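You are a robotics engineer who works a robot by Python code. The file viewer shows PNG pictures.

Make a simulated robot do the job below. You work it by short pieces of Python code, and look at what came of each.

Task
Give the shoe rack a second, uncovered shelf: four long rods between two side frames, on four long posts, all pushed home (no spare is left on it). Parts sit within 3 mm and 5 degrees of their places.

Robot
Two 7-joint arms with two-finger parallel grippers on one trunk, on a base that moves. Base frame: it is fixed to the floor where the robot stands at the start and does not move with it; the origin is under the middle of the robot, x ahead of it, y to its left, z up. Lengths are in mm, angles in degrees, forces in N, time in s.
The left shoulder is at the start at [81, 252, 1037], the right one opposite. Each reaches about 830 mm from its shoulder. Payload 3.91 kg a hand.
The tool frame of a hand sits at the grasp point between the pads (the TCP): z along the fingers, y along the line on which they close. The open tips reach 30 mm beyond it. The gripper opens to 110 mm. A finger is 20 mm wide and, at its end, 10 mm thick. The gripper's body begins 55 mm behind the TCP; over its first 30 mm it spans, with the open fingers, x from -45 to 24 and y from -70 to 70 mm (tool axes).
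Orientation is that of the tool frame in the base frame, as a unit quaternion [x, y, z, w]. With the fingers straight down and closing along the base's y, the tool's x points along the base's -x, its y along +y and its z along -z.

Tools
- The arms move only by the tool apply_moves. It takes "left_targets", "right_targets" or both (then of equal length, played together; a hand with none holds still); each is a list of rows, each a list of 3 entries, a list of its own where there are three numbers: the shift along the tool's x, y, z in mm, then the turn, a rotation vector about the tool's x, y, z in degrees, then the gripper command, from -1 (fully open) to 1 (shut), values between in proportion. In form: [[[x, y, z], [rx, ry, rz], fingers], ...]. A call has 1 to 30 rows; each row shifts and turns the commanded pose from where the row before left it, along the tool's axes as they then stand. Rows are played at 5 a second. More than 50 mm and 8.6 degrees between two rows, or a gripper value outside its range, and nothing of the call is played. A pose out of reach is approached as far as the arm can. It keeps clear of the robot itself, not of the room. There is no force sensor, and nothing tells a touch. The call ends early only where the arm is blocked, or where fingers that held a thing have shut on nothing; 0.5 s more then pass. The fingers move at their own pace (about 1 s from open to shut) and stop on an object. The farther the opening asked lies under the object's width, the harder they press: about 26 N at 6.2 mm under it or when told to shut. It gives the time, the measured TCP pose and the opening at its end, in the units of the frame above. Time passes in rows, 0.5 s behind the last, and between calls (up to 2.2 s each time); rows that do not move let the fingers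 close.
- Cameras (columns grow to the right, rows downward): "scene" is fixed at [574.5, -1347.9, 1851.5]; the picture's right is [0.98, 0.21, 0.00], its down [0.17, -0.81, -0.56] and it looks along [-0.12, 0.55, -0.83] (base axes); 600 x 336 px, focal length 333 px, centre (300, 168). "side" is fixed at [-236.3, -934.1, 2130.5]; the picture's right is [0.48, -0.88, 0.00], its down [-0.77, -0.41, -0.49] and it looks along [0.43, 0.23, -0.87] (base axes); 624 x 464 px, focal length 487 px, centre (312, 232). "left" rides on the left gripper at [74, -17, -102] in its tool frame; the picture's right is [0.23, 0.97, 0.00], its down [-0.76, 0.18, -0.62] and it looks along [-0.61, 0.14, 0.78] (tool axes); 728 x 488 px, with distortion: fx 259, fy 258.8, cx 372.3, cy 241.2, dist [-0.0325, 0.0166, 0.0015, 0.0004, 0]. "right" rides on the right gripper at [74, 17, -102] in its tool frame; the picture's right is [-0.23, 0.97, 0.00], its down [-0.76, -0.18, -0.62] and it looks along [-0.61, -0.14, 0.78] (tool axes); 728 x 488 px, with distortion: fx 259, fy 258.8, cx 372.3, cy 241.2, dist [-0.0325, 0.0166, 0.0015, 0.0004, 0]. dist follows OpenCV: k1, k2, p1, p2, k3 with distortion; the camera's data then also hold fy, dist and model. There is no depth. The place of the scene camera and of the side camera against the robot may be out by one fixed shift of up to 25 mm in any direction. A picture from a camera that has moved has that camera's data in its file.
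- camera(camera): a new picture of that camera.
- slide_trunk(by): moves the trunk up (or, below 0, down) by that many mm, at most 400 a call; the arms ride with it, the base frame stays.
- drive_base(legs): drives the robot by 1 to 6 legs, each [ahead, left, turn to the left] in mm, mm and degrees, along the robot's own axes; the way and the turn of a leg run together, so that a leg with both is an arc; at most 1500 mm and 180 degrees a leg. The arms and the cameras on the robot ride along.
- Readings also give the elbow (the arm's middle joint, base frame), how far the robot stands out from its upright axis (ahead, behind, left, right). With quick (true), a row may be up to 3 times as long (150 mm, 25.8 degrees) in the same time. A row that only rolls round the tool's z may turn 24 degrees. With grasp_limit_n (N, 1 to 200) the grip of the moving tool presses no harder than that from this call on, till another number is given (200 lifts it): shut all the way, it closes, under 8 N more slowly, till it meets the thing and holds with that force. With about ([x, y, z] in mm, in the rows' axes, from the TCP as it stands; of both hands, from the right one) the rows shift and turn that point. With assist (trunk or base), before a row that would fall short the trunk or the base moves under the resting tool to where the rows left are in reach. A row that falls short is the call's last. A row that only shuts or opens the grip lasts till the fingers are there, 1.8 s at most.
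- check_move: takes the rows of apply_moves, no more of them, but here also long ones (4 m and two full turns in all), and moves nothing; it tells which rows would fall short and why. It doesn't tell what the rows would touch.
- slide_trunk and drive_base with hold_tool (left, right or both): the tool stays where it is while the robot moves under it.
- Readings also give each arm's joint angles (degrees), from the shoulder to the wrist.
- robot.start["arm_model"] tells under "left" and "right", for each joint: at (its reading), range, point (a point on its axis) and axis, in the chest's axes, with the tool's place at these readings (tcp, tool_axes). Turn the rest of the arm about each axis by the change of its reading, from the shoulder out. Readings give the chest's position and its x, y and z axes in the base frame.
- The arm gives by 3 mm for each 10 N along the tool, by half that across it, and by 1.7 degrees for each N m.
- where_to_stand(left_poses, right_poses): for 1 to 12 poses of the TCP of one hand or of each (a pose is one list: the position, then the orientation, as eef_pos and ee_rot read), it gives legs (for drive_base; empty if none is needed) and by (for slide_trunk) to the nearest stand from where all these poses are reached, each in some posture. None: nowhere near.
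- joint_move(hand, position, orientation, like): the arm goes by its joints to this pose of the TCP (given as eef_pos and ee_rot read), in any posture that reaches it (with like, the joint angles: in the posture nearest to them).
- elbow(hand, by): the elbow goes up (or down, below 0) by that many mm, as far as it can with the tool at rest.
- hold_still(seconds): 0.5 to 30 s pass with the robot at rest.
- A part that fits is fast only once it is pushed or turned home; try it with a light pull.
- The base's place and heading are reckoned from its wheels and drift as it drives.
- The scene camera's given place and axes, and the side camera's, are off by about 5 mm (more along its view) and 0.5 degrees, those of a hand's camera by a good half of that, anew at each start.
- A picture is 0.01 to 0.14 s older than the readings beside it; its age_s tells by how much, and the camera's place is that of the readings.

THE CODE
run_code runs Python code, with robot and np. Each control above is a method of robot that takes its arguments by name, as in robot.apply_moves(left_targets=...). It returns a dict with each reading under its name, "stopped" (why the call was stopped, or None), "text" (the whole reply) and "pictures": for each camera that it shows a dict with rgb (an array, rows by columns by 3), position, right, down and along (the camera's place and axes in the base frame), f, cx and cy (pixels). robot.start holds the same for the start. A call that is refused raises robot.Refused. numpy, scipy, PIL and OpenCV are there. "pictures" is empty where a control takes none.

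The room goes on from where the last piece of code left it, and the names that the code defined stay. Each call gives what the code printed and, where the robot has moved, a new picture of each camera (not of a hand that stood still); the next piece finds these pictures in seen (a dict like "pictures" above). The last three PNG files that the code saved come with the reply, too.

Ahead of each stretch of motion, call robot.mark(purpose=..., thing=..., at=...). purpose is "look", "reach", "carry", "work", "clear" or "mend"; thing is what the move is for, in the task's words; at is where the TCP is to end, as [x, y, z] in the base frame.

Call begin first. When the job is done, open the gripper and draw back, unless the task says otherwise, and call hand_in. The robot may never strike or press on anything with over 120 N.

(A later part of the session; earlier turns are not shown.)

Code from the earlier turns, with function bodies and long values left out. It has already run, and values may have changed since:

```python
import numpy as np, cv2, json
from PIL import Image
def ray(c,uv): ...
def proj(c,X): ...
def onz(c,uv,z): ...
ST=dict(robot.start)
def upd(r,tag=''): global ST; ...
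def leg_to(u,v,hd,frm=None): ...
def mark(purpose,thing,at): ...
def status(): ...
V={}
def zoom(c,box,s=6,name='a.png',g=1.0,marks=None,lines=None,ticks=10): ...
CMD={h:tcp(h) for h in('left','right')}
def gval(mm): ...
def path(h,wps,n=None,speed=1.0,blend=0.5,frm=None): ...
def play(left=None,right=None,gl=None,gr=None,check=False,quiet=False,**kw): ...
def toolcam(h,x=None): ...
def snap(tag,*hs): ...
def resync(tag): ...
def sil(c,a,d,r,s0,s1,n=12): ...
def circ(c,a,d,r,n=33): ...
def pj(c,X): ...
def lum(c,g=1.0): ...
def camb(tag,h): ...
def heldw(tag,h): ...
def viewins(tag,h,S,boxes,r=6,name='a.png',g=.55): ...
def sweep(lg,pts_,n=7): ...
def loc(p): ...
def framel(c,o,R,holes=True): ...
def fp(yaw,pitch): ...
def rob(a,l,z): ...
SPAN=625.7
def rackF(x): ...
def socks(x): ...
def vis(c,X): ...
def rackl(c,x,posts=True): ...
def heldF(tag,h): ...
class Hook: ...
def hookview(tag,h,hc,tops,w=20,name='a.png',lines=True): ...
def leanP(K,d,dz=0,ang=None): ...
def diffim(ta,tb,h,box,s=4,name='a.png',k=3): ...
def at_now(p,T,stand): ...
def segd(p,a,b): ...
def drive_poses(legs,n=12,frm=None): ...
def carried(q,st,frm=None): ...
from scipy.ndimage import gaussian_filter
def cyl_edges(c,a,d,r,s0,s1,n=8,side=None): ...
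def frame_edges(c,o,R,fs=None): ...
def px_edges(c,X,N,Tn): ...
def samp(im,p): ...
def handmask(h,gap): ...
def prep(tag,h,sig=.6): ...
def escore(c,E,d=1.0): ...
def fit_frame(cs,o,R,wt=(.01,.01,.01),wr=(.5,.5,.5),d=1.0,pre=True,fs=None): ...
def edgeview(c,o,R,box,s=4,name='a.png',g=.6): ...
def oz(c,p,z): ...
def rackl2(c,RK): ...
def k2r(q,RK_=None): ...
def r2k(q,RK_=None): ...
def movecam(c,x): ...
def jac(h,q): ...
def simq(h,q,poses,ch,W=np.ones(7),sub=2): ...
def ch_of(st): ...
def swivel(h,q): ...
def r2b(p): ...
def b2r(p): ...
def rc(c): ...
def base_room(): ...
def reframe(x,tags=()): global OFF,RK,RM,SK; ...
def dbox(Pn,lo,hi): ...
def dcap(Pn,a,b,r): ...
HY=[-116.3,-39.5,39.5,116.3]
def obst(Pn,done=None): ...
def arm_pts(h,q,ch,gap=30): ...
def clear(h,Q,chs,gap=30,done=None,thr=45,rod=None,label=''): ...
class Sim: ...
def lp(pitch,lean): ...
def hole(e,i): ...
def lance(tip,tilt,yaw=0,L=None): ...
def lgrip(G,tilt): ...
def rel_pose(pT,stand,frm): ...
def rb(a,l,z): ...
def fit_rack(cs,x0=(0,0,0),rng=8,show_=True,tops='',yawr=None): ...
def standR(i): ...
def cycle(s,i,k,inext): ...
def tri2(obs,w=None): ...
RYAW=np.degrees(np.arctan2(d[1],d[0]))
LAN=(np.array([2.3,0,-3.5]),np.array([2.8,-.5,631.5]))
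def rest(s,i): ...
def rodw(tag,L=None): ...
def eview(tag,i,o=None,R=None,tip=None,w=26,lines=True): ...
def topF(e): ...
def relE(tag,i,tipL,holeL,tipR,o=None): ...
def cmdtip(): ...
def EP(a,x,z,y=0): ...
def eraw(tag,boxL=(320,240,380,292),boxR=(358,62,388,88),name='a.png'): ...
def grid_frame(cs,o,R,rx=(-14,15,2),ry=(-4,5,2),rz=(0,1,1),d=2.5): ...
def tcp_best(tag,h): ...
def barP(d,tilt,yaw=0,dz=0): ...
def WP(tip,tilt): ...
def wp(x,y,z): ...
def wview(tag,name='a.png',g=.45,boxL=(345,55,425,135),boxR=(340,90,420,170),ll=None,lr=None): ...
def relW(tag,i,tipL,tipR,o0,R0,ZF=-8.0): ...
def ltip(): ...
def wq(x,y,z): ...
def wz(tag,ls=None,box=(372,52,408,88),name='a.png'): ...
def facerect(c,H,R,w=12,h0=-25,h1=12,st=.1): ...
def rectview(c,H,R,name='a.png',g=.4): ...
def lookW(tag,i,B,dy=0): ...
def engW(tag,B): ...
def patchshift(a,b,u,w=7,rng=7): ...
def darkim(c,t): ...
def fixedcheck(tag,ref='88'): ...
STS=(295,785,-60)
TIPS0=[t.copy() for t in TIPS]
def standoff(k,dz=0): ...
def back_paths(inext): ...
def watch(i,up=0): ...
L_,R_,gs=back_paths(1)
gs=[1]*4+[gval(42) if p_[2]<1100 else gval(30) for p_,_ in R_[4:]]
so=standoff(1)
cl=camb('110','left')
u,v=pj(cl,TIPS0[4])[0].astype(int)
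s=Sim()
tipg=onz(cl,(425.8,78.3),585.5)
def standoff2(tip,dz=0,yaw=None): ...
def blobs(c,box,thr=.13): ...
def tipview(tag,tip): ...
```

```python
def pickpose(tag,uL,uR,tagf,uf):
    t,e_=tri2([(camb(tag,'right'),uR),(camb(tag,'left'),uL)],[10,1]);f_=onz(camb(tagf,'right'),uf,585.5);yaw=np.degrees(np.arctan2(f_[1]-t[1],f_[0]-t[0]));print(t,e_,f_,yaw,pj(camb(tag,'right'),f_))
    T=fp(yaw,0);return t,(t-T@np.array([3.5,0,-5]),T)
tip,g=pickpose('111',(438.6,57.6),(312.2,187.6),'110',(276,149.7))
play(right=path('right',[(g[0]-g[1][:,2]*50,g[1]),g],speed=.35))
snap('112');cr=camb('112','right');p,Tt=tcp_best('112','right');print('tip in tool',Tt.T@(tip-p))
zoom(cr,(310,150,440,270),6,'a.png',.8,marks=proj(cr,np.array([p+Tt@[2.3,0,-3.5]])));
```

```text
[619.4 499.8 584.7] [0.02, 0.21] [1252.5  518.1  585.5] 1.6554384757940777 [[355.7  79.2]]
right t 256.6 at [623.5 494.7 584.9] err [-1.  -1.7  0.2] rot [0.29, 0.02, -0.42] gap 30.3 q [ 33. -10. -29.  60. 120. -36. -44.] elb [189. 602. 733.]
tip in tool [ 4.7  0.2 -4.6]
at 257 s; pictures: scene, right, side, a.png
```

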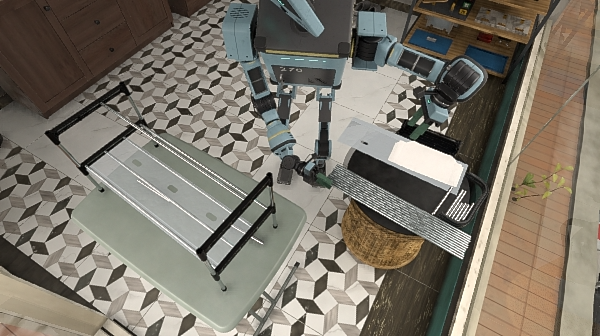

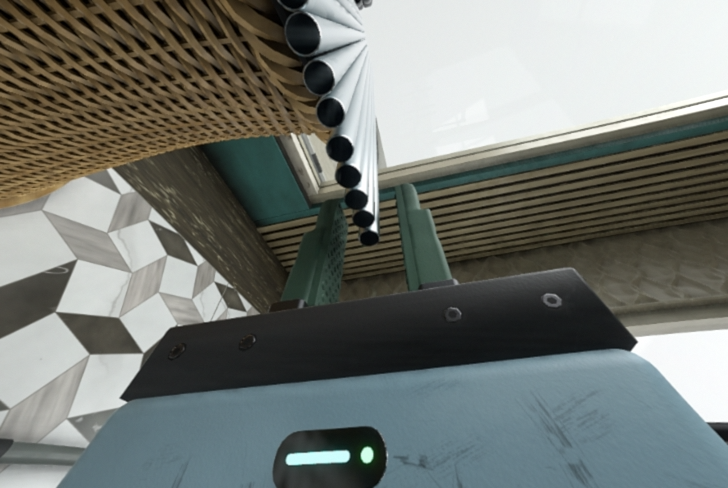

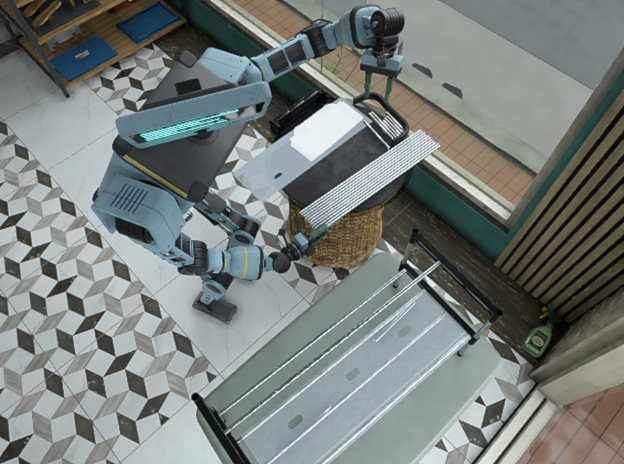

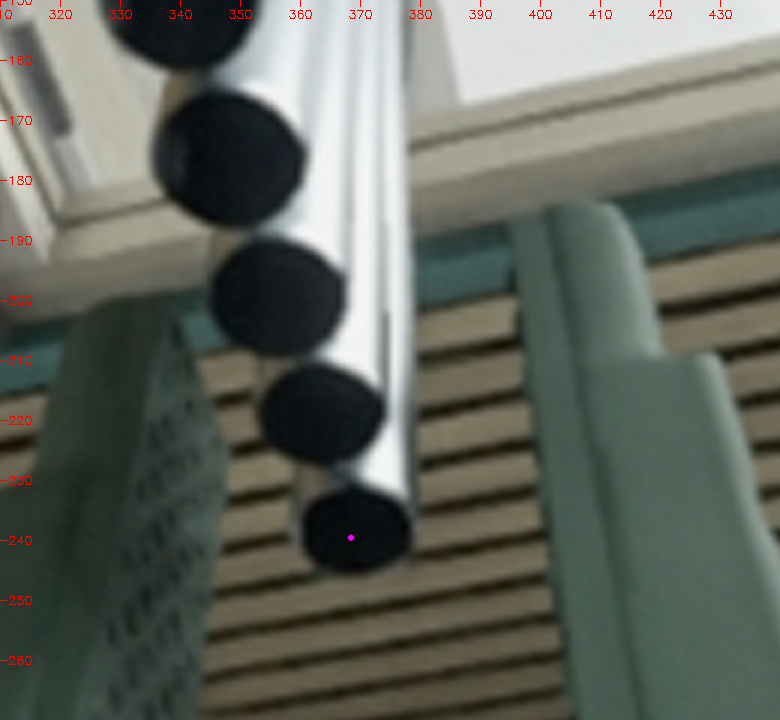

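```python
def pickup(i,name,tag):
    p,T=CMD['right']
    play(right=[(p,T)],gr=1,quiet=True);assert 7.5<ST['right_finger_gap']<9.8,ST['right_finger_gap']
    mark('carry',name+' to the east side frame',lance(hole('E',i),15)[0])
    play(right=[(p+[0,-2,.7],T),(p+[0,-6,3],T),(p+[-2,-11,12],T),(p+[-8,-16,32],T),(p+[-14,-20,50],T)]);assert 7.5<ST['right_finger_gap']<9.8
    snap(tag+'a');upd(robot.slide_trunk(by=147))
    dz=1305-ST['left_elbow'][2]
    if dz>30: upd(robot.elbow(hand='left',by=float(dz)))
    resync(tag+'b');status()
    car=rel_pose(lance(hole('E',i)+[-40,0,65],10),standR(i),base_room())
    s=Sim();s.rod['right']=LAN;s.move('right',[car],'raise',gap=10);rest(s,i);return car
car=pickup(1,'second long rod','113')
zoom(V['113a']['right'],(120,0,460,260),3,'a.png',1.0);
```

```text
right t 258.5 at [612.3 475.6 632.3] err [ 1.8 -0.8 -2.4] rot [0.16, 0.28, -0.13] gap 9.0 q [ 32.  -2. -36.  76. 114. -27. -28.] elb [151. 586. 730.]
t 262.8 base [296.9 786.8 -59.4] trunk [-472.0, 43.0] out [549.0, 280.0, 596.0, 314.0]
left [ 878.9  557.8 1227. ] z [-0.255, -0.243, -0.936] x [-0.824, -0.451, 0.342] gap 50.2 q [ 136.   61. -100.   82.  -61.   96.  -66.] elb [ 849.  887. 1306.]
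right [610.2 476.5 779.7] z [1.0, 0.021, -0.003] x [-0.021, 1.0, 0.007] gap 9.0 q [ 24.  -4. -35.  67. 120. -30. -32.] elb [159. 590. 892.]
raise right 15 q [80, 52, -36, 86, 140, -77, 34] sw 48 lim [] min|q6| 20 dq 13 {}
drive left 12 q [136, 61, -100, 82, -61, 96, -66] sw 78 lim [] min|q6| 96 dq 0 {}
drive right 12 q [80, 52, -36, 86, 140, -77, 34] sw 48 lim [] min|q6| 77 dq 0 {}
watch left 3 q [129, 66, -103, 89, -64, 86, -68] sw 83 lim [] min|q6| 86 dq 5 {'E:finger': (35, 2), 'rod2:finger': (29, 2)}
pre right 3 q [83, 49, -40, 91, 133, -73, 39] sw 52 lim [] min|q6| 73 dq 3 {'E:ROD': (-9, 2)}
ins right 4 q [64, 47, -37, 91, 138, -67, 21] sw 54 lim [] min|q6| 67 dq 7 {'E:ROD': (-15, 3), 'W:finger': (23, 3), 'W:body': (36, 3), 'W:ROD': (40, 3)}
lgrip left 13 q [118, 18, -99, 90, -62, 37, -31] sw 108 lim [] min|q6| 37 dq 5 {}
bar right 5 q [48, 52, -31, 94, 146, -68, 9] sw 57 lim [] min|q6| 68 dq 6 {'W:finger': (3, 4), 'rod2:finger': (27, 4)}
lower left 3 q [117, 15, -103, 88, -65, 36, -29] sw 112 lim [] min|q6| 36 dq 2 {'rod2:finger': (41, 2), 'rod2:body': (28, 2)}
at 263 s; pictures: scene, right, left, side, a.png
```

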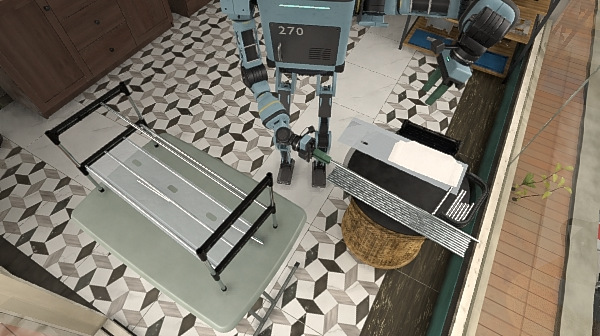

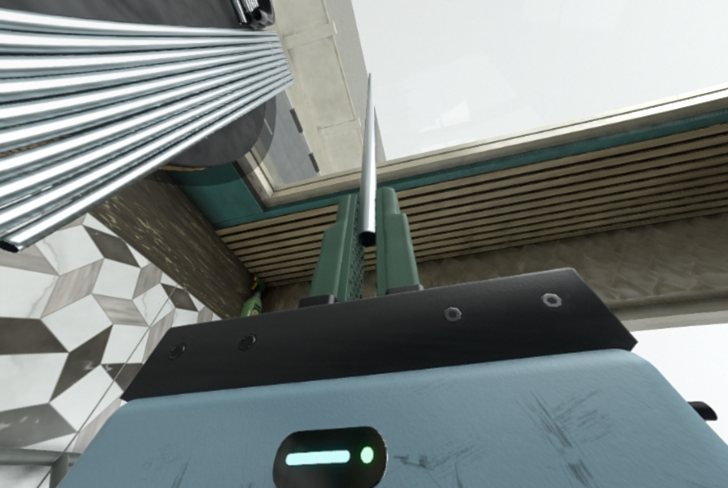

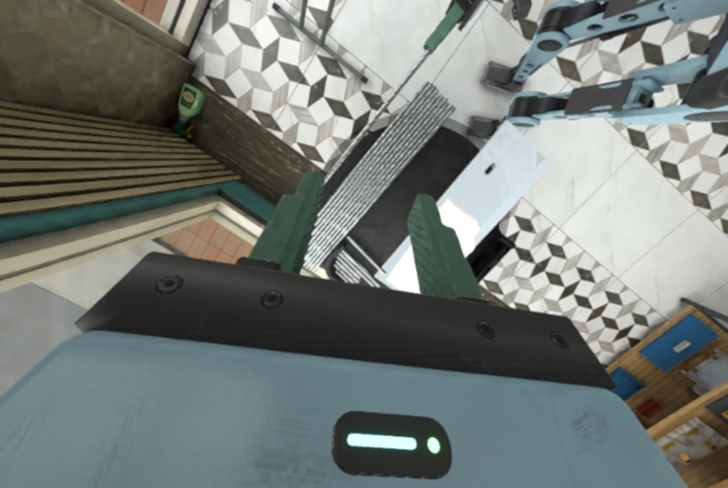

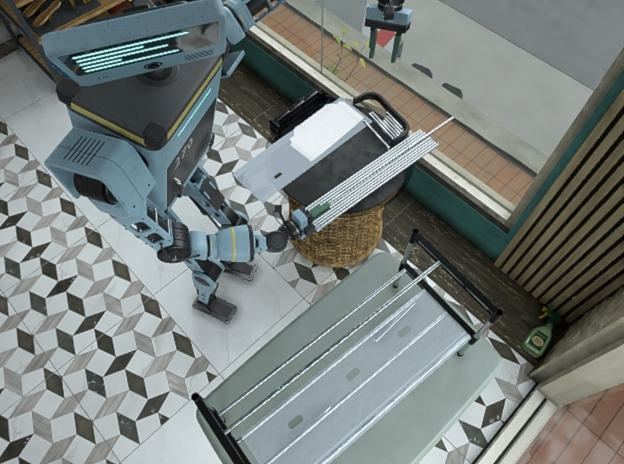

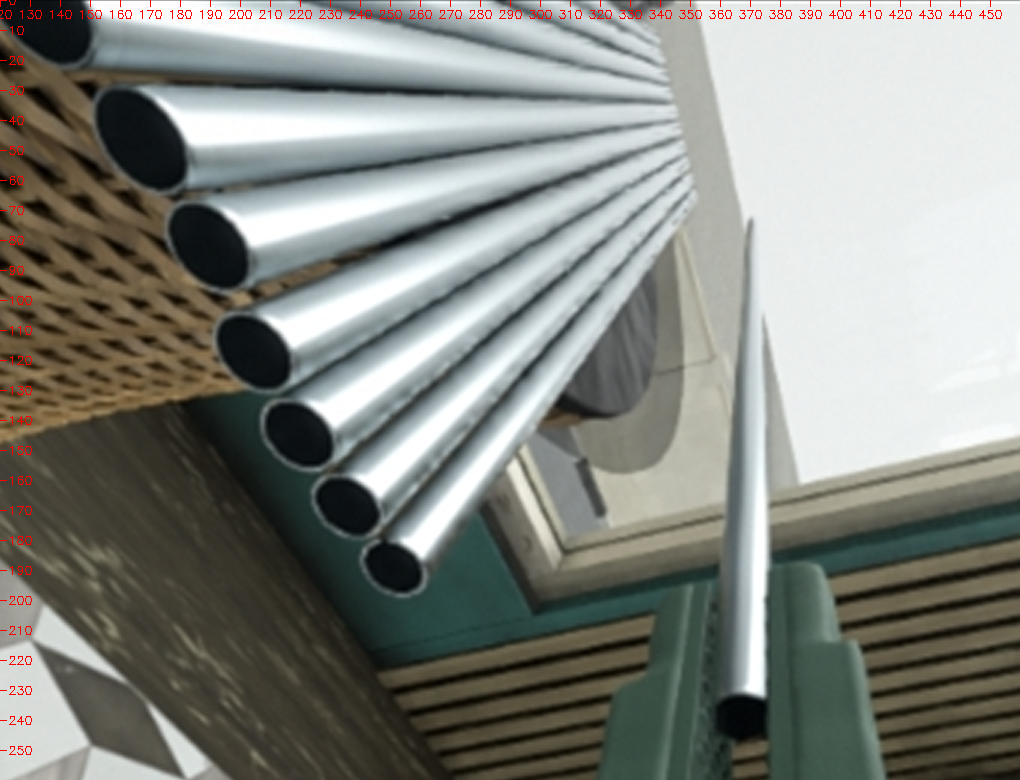

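```python
def setLAN(ufar,near=(3.0,0,-4.2),L=633.):
    global LAN
    o_,d_=ray(toolcam('right'),ufar);near=np.array(near,float);LAN=(near,o_+d_*(near[2]+L-o_[2])/d_[2]);print(LAN)
setLAN((370.6,74.2))
def torack(i,tag):
    car=rel_pose(lance(hole('E',i)+[-40,0,65],10),standR(i),base_room())
    play(right=path('right',[car],speed=.75));s=Sim();s.rod['right']=LAN;s.drive(standR(i))
    upd(robot.drive_base(legs=[leg_to(*standR(i))]));resync(tag);status()
    cs=[prep(tag,'left'),prep(tag,'right')];x=fit_rack(cs,rng=16,tops='WE');x=fit_rack(cs,x[:3],rng=2)
    zoom(cs[0],(0,0,728,330),2,'a.png',.7,lines=rackl2(cs[0],x[:3]),ticks=50);zoom(cs[1],(0,0,480,340),3,'b.png',.7,lines=rackl2(cs[1],x[:3]),ticks=50);return x
x=torack(1,'114')
```

```text
(array([ 3. ,  0. , -4.2]), array([ 10.1,  -1.2, 628.8]))
right t 267.1 at [ 347.8  224.8 1250.8] err [-0.4  0.2  0.1] rot [0.04, -0.32, -0.01] gap 9.0 q [ 81.  50. -36.  85. 139. -77.  34.] elb [  -8.  321. 1136.]
drive left 12 q [136, 61, -100, 82, -61, 96, -66] sw 77 lim [] min|q6| 96 dq 0 {}
drive right 12 q [81, 50, -36, 85, 139, -77, 34] sw 48 lim [] min|q6| 77 dq 0 {}
t 269.7 base [197.  460.7 -91. ] trunk [-471.0, 43.0] out [565.0, 280.0, 595.0, 575.0]
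left [ 575.1  -43.9 1228.9] z [-0.344, -0.075, -0.936] x [-0.939, 0.049, 0.341] gap 50.2 q [ 136.   61. -100.   82.  -61.   96.  -66.] elb [ 724.  252. 1304.]
right [ -52.4  -49.9 1248.6] z [0.986, -0.021, -0.168] x [0.022, 1.0, 0.002] gap 9.0 q [ 81.  50. -36.  85. 139. -77.  34.] elb [-302.  222. 1136.]
rack [6.38, -3.25, 0.22, 0.96] score 58.7 was 13.8
rack [6.45, -3.04, 0.21, 0.76] score 28.7 was 28.2
at 270 s; pictures: scene, right, left, side, a.png, b.png
```

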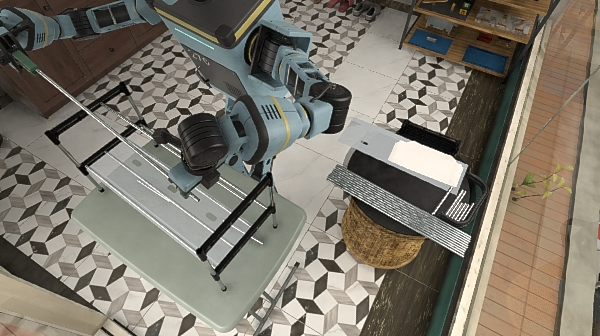

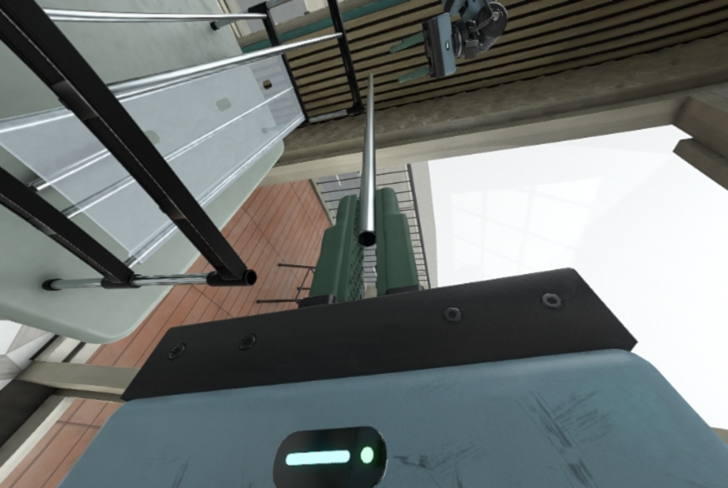

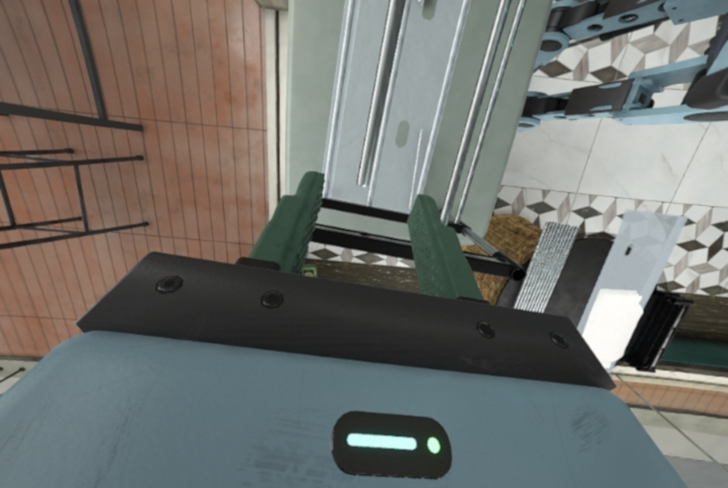

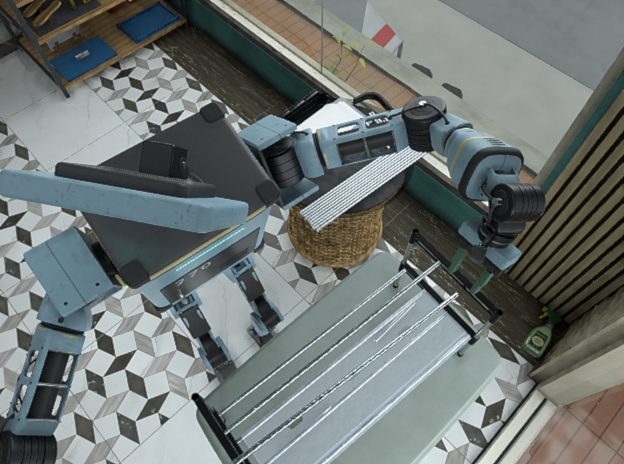

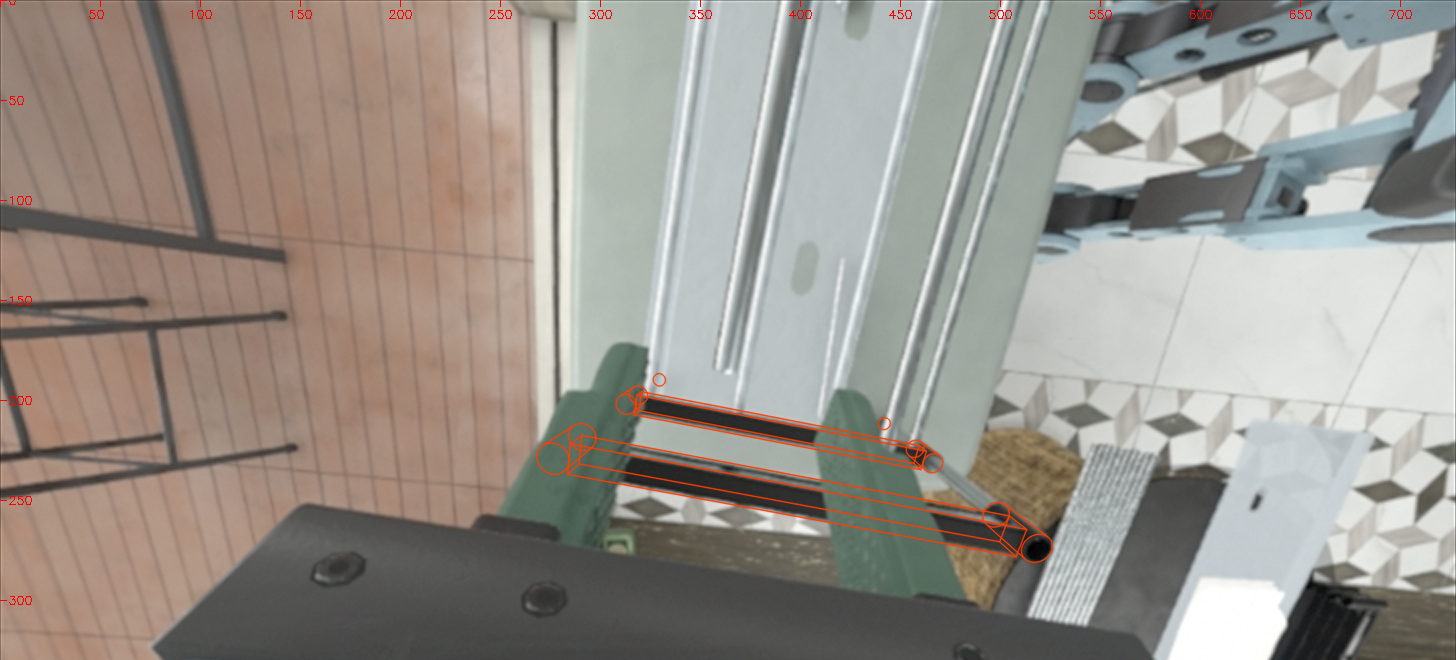

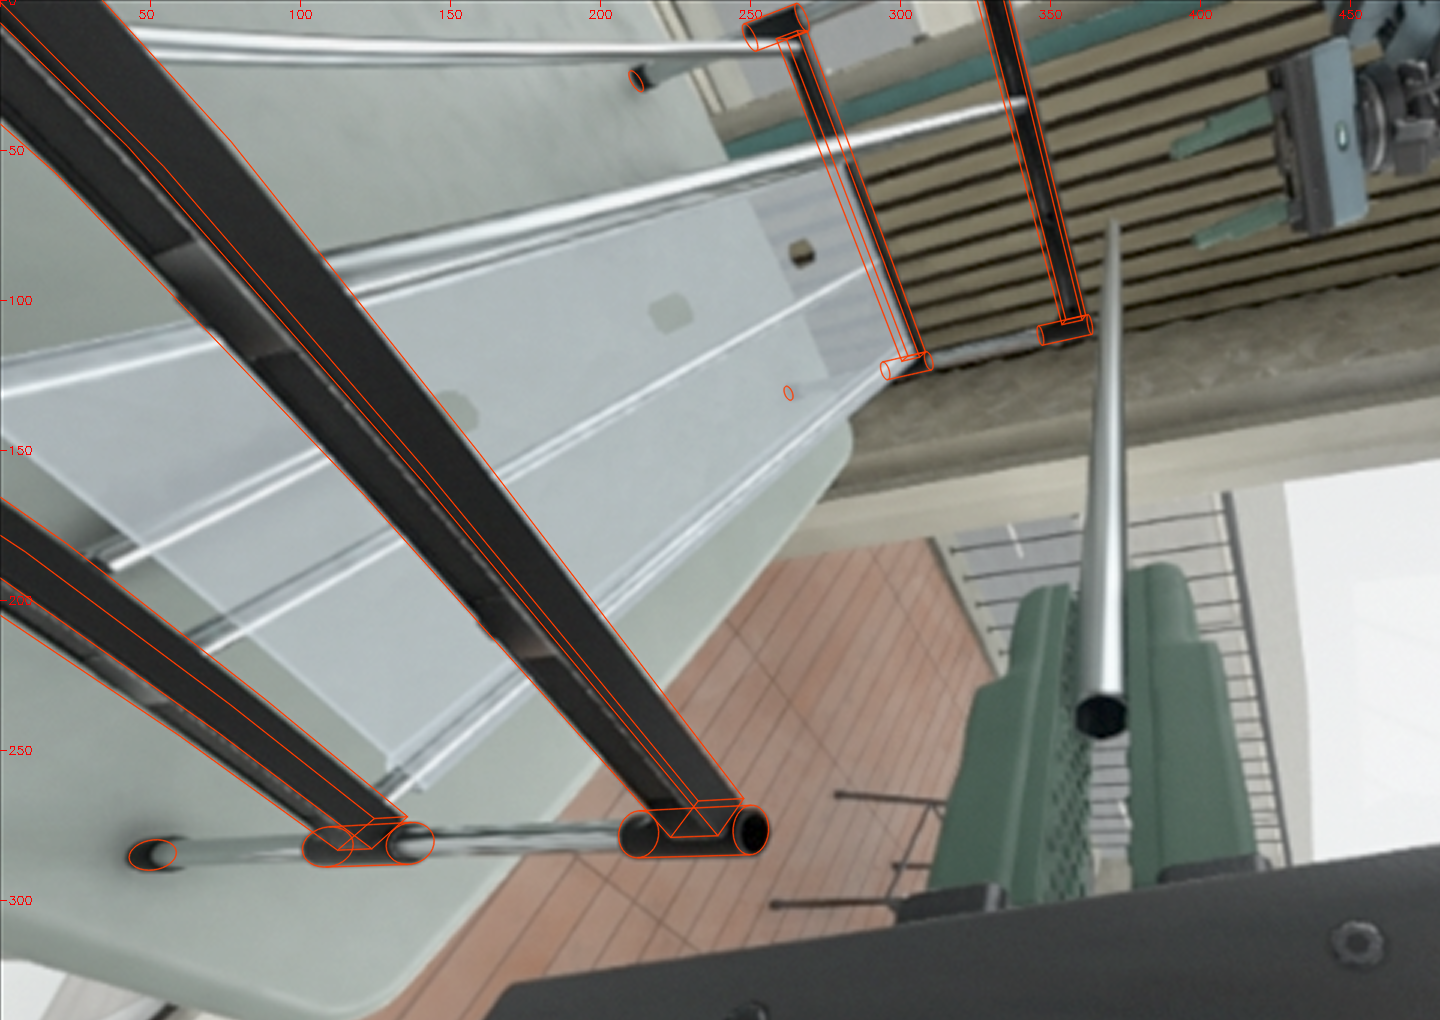

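```python
reframe(x[:3],['114'])
def hole(e,i): return np.array([7. if e=='W' else SPAN-7,HY[i],1076.])
def lance(tip,tilt,yaw=0,L=None):
    L=L or LAN;d=L[1]-L[0];T=fp(yaw-np.degrees(d[0]/d[2]),tilt);return (np.array(tip,float)-T@L[1],T)
def aim(i,tag,tilt=15):
    R_=path('right',[lance(hole('E',i)+[-11,0,-1],tilt)],speed=.4);L_=path('left',[watch(i)],n=len(R_))
    play(left=L_,right=R_,gl=gval(50));snap(tag,'left','right','scene','side')
    Image.fromarray(eview(tag,i)).save('a.png');Image.fromarray(eview(tag,i,lines=False)).save('b.png')
aim(1,'115')
```

```text
left t 271.2 at [ 591.5  -32.  1143.3] err [ 0.1  1.1 -0.5] rot [-0.07, 0.02, 0.21] gap 50.2 q [ 129.   69. -101.   90.  -66.   87.  -68.] elb [ 742.  278. 1265.]
right t 271.2 at [   0.9  -44.4 1238. ] err [ 0.3 -1.6 -0.9] rot [0.12, -0.18, -0.06] gap 9.0 q [ 83.  47. -40.  90. 132. -73.  39.] elb [-293.  206. 1139.]
tip-hole [-9.1 -1.5  0.2]
tip-hole [-9.1 -1.5  0.2]
at 271 s; pictures: scene, right, left, side, a.png, b.png
```

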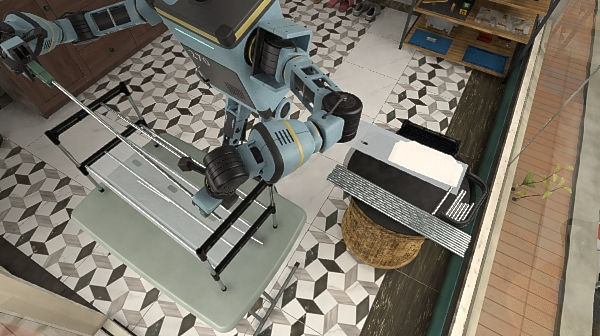

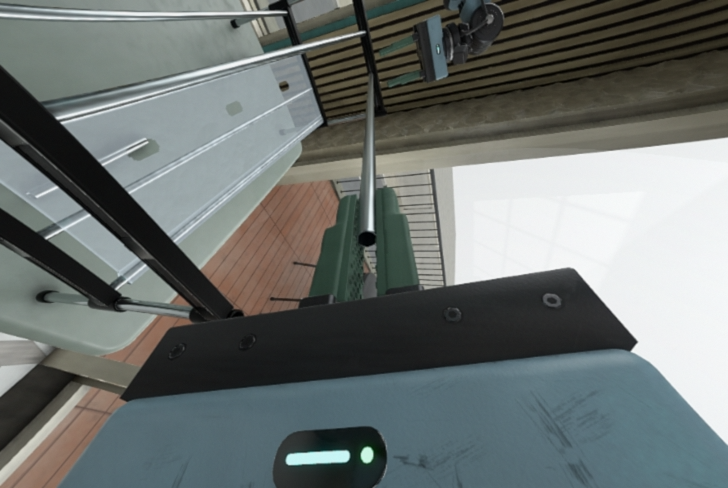

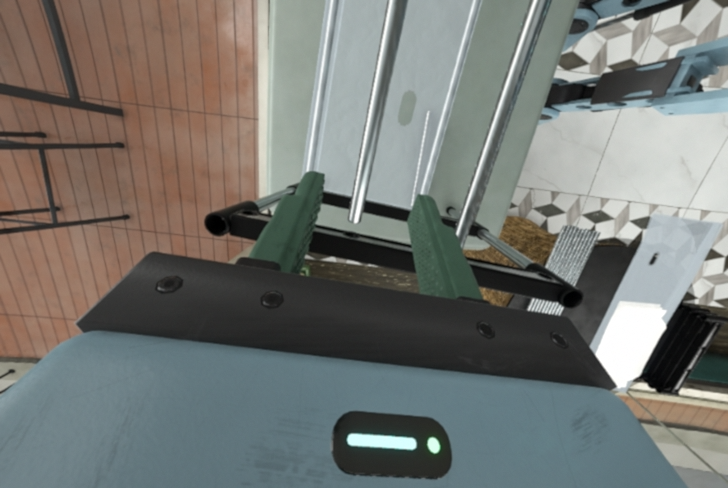

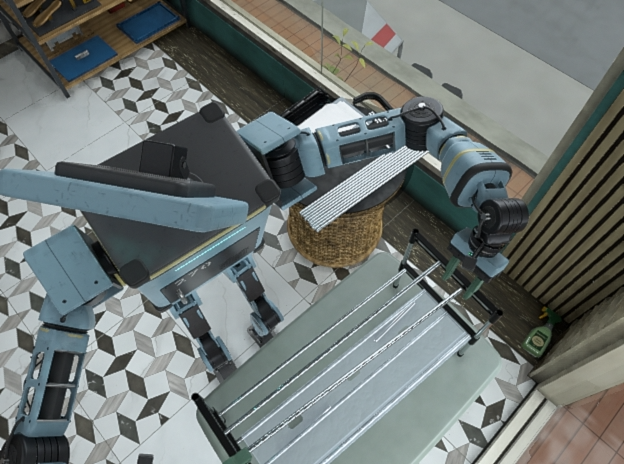

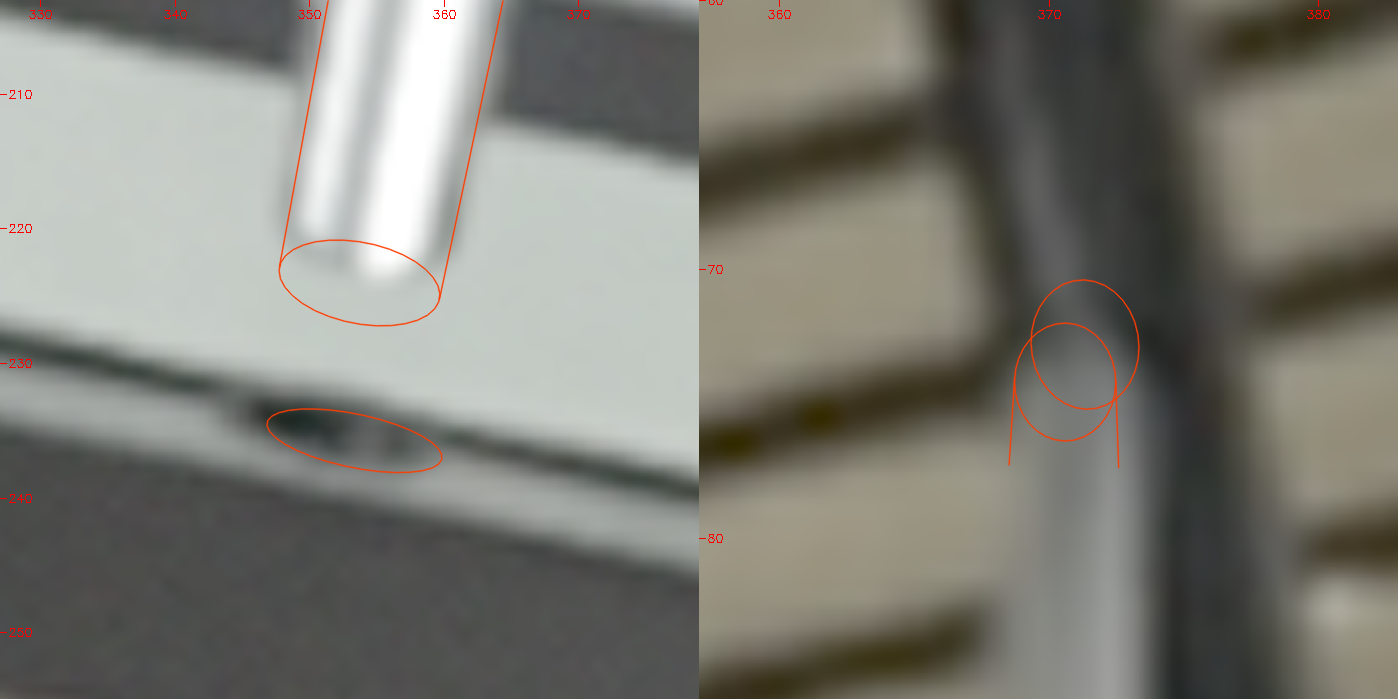

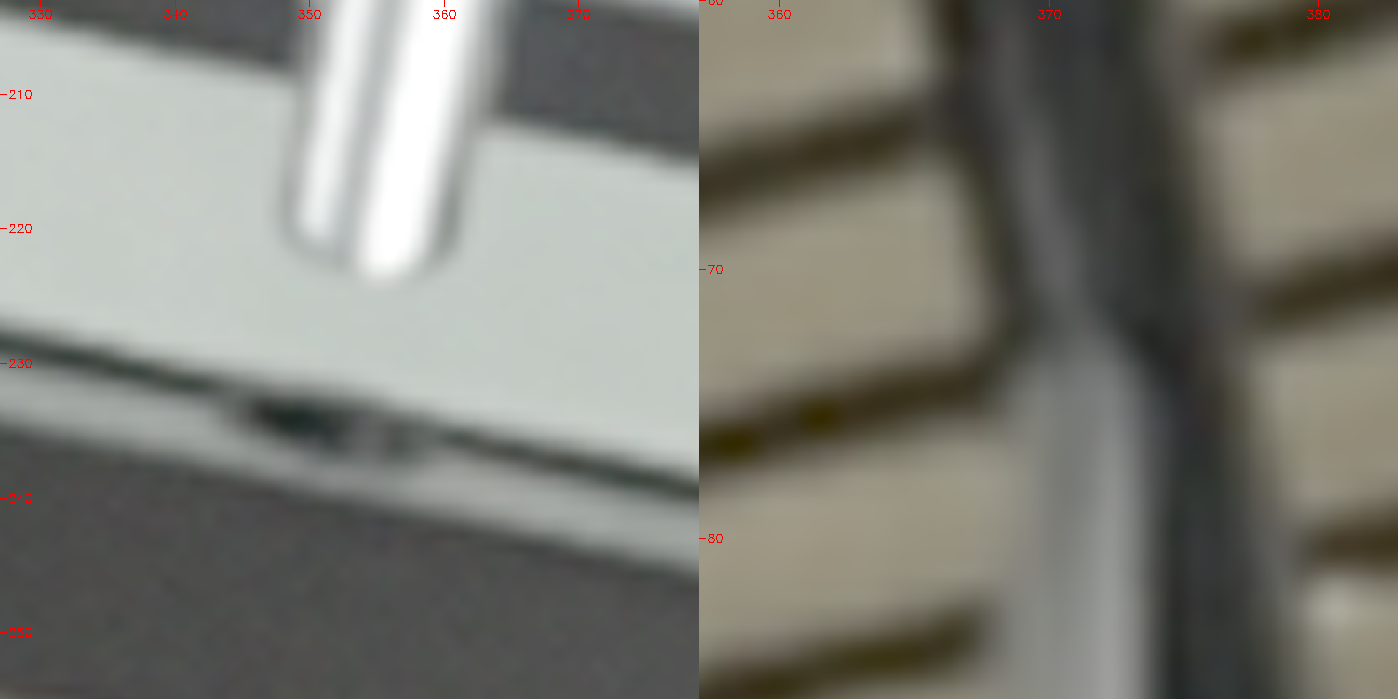

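```python
dE=relE('115',1,(354.6,221.2),(351.8,234.8),(370.9,74.3))
Hc=cmdtip()-dE
mark('work','second long rod into the east side frame',EP(5,20,0)[0])
assert np.abs(dE-[-11,0,0]).max()<4.5
HOOK=[(15,-7,-1.5),(15,-3.5,-2.5),(15,-.5,-2.5),(15,1.5,-1.7),(15,3,-.5),(15,4.5,1),(15,6,2.5)]
play(right=[EP(*a) for a in HOOK])
snap('116','left','right','scene','side');eraw('116',(320,214,380,266),(358,60,388,86));fixedcheck('116','115')
```

```text
hole px by fit L [352.  234.7] R [371.6  73.5] [ 0.  -1.5  0.4  0.   0.  -0. ] [-0.7 -1.1  0.5 -0.   0.   0. ]
hole [ 616.6  -40.8 1075.9] [0.02, 0.19] tip [ 605.5  -40.8 1076.9] [0.03, 0.3] tip-hole [-11.   0.   1.]
right t 272.9 at [  18.9  -43.4 1239.2] err [ 1.3 -0.6 -1.2] rot [0.12, 0.12, -0.02] gap 9.0 q [ 84.  45. -41.  91. 130. -71.  41.] elb [-286.  198. 1138.]
scene topNW(1.4,0.3) topSW(1.7,0.2) topNE(-0.3,-0.1) topSE(2.3,0.4) lowNW(-0.0,0.3) lowSW(0.5,-0.1) lowNE(0.2,0.1) lowSE(0.3,0.1) footNW(0.4,-0.1) footSW(0.0,-0.0) footNE(-0.0,-0.0) footSE(0.0,0.0)
side topNW(1.7,0.0) topNE(1.2,0.0) topSE(2.2,-0.0) lowNW(1.2,-1.2) lowNE(0.2,0.0) lowSE(0.3,-0.4) footNW(0.9,-4.7) footNE(-0.0,-0.1) footSE(-0.0,0.1)
at 273 s; pictures: scene, right, side, a.png
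```

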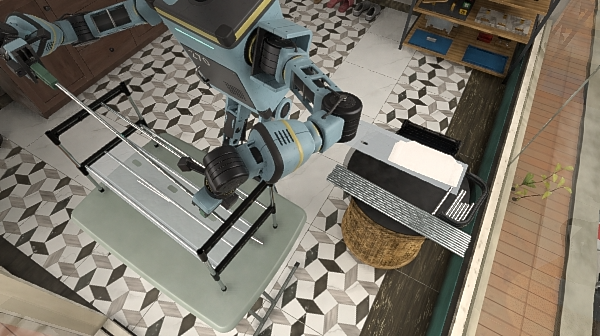

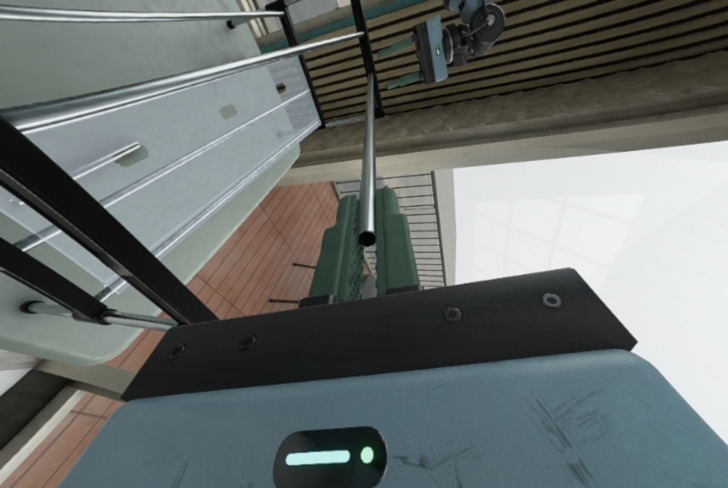

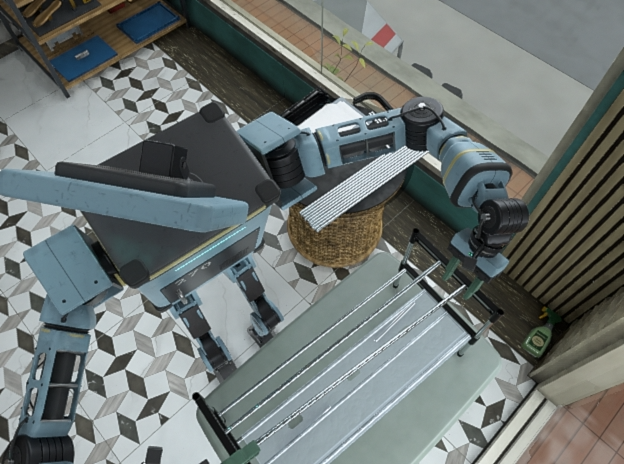

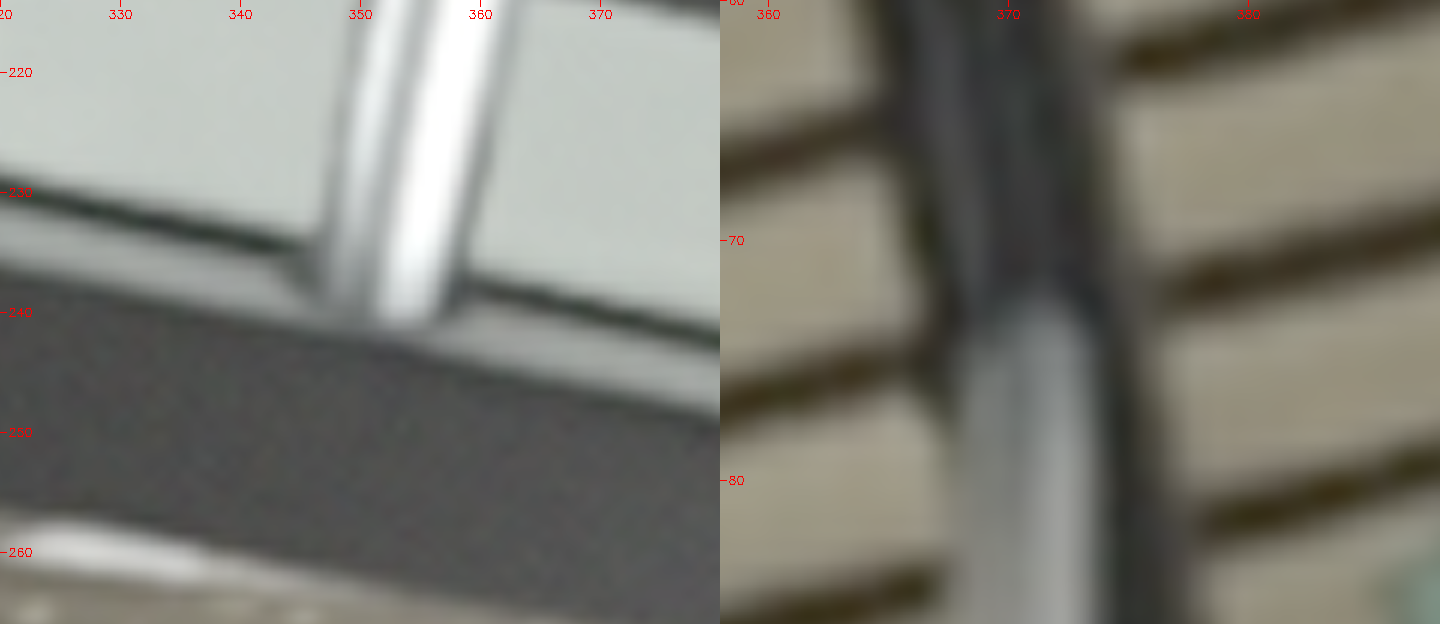

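```python
LEVEL=[(14,7,2.5),(12.3,8,2.5),(10.5,9,2.5),(8.7,10,2.2),(7,11,2),(5.7,12.5,1.5),(5,14,1.2),(5,16,.8)]
play(right=[EP(*a) for a in LEVEL])
snap('117','left','right','scene','side');eraw('117',(320,214,380,266),(358,60,388,86));fixedcheck('117','115')
def eadv(t,t0,i,gap):
    out=[]
    for tt in(t0,t):
        cl=prep(tt,'left');cl0=camb(t0,'left')
        for k in('position','right','down','along'): cl[k]=cl0[k]
        o,R=topF('E');B=fit_frame([cl],grid_frame([cl],o,R,(-6,19,2),(-2,3,2)),R,wt=(.001,.01,.5),wr=(1,.2,3));out.append((B[0]+B[1]@[HY[i],0,0])[0])
    adv=rodw(t)[1][0]-rodw(t0)[1][0];print('rod went',round(adv,1),'frame went',round(out[1]-out[0],1),'engaged',round(adv-gap-out[1]+out[0],1),'west tip',rodw(t)[0])
eadv('116','115',1,11);eadv('117','115',1,11)
```

```text
right t 275.0 at [   8.6  -44.6 1128.9] err [ 0.3 -2.  -1.9] rot [-0.12, -0.01, -0.14] gap 9.0 q [ 64.  45. -36.  91. 136. -66.  22.] elb [-284.  240. 1061.]
scene topNW(2.7,0.2) topSW(3.4,0.4) topNE(0.4,-0.8) topSE(4.9,0.1) lowNW(0.8,0.1) lowSW(1.1,-0.2) lowNE(0.9,-0.2) lowSE(0.7,0.3) footNW(0.4,-0.0) footSW(-0.0,-0.0) footNE(0.0,-0.0) footSE(0.0,-0.0)
side topNW(3.4,-0.1) topNE(2.8,0.3) topSE(4.8,-0.0) lowNW(2.8,-2.8) lowNE(0.7,-0.0) lowSE(0.7,-0.4) footNW(2.2,-3.0) footNE(0.1,0.0) footSE(-0.0,-0.1)
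rod went 17.5 frame went 1.6 engaged 5.0 west tip [  14.8  -40.6 1240.5]
rod went 28.4 frame went 3.6 engaged 13.9 west tip [   6.   -39.7 1130.7]
at 275 s; pictures: scene, right, side, a.png
```

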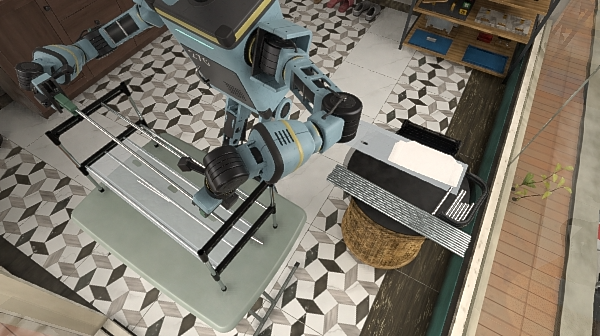

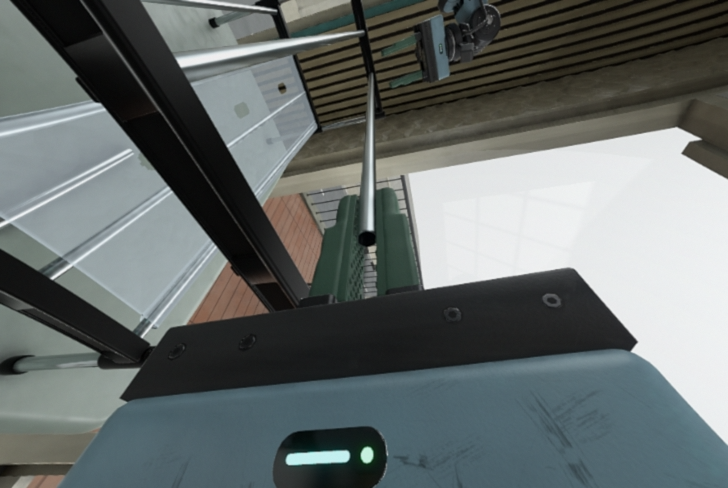

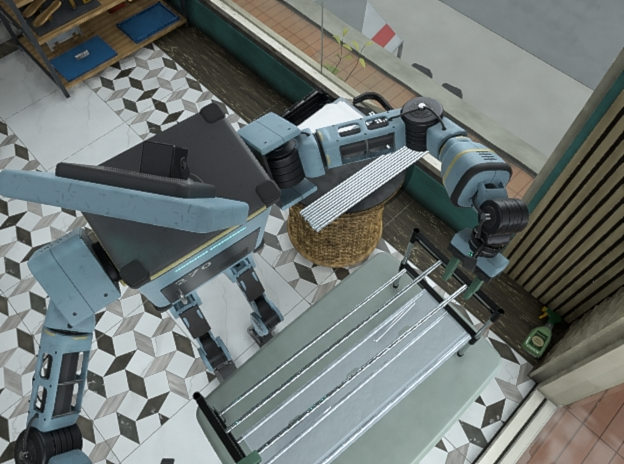

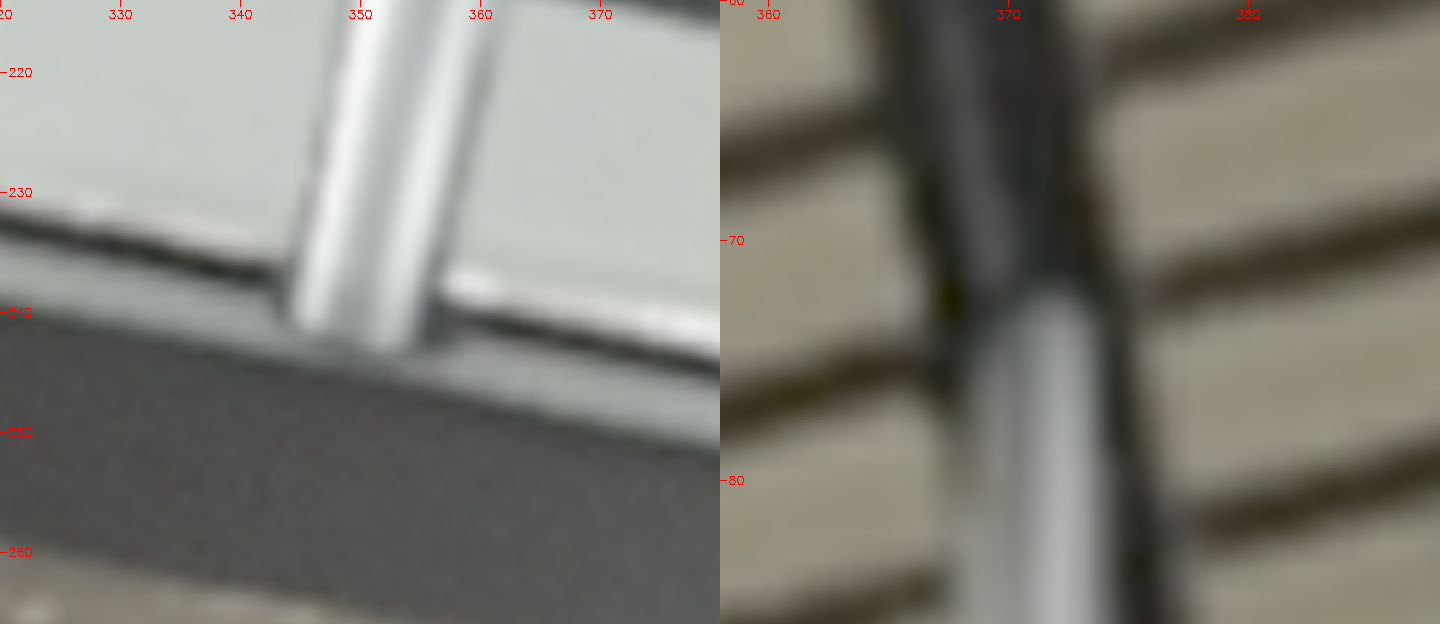

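```python
def leftcome(tag0,tag,name):
    global dROD
    a,b=rodw(tag0);dROD=(b-a)/np.linalg.norm(b-a);lg=lgrip(a+80*dROD,5)
    mark('reach',name+', near its west end',lg[0])
    ps=path('left',[(lg[0]+[35,0,30],lg[1]),lg],speed=.7)
    s=Sim();s.move('left',None,poses=ps)
    play(left=ps,gl=gval(34))
    snap(tag);cl=camb(tag,'left');a,b=rodw(tag);p,T=tcp_best(tag,'left');q=T.T@(a+80*dROD-p);print('rod in left tool',q)
    zoom(cl,(200,0,560,280),4,'a.png',.5,lines=sil(cl,a,dROD,4.8,0,200)+[circ(cl,a,dROD,4.8)]+framel(cl,*topF('W')),ticks=20);return q
q=leftcome('117','118','second long rod')
```

```text
left 17 q [118, 21, -97, 92, -65, 37, -29] sw 107 lim [] min|q6| 37 dq 4 {}
left t 278.8 at [ 101.   -35.3 1137.8] err [0.  2.8 1.4] rot [0.13, -0.05, -0.03] gap 34.3 q [119.  21. -98.  93. -64.  36. -29.] elb [ 528.  104. 1278.]
rod in left tool [ 0.4 -2.3 21.2]
at 279 s; pictures: scene, left, side, a.png
```

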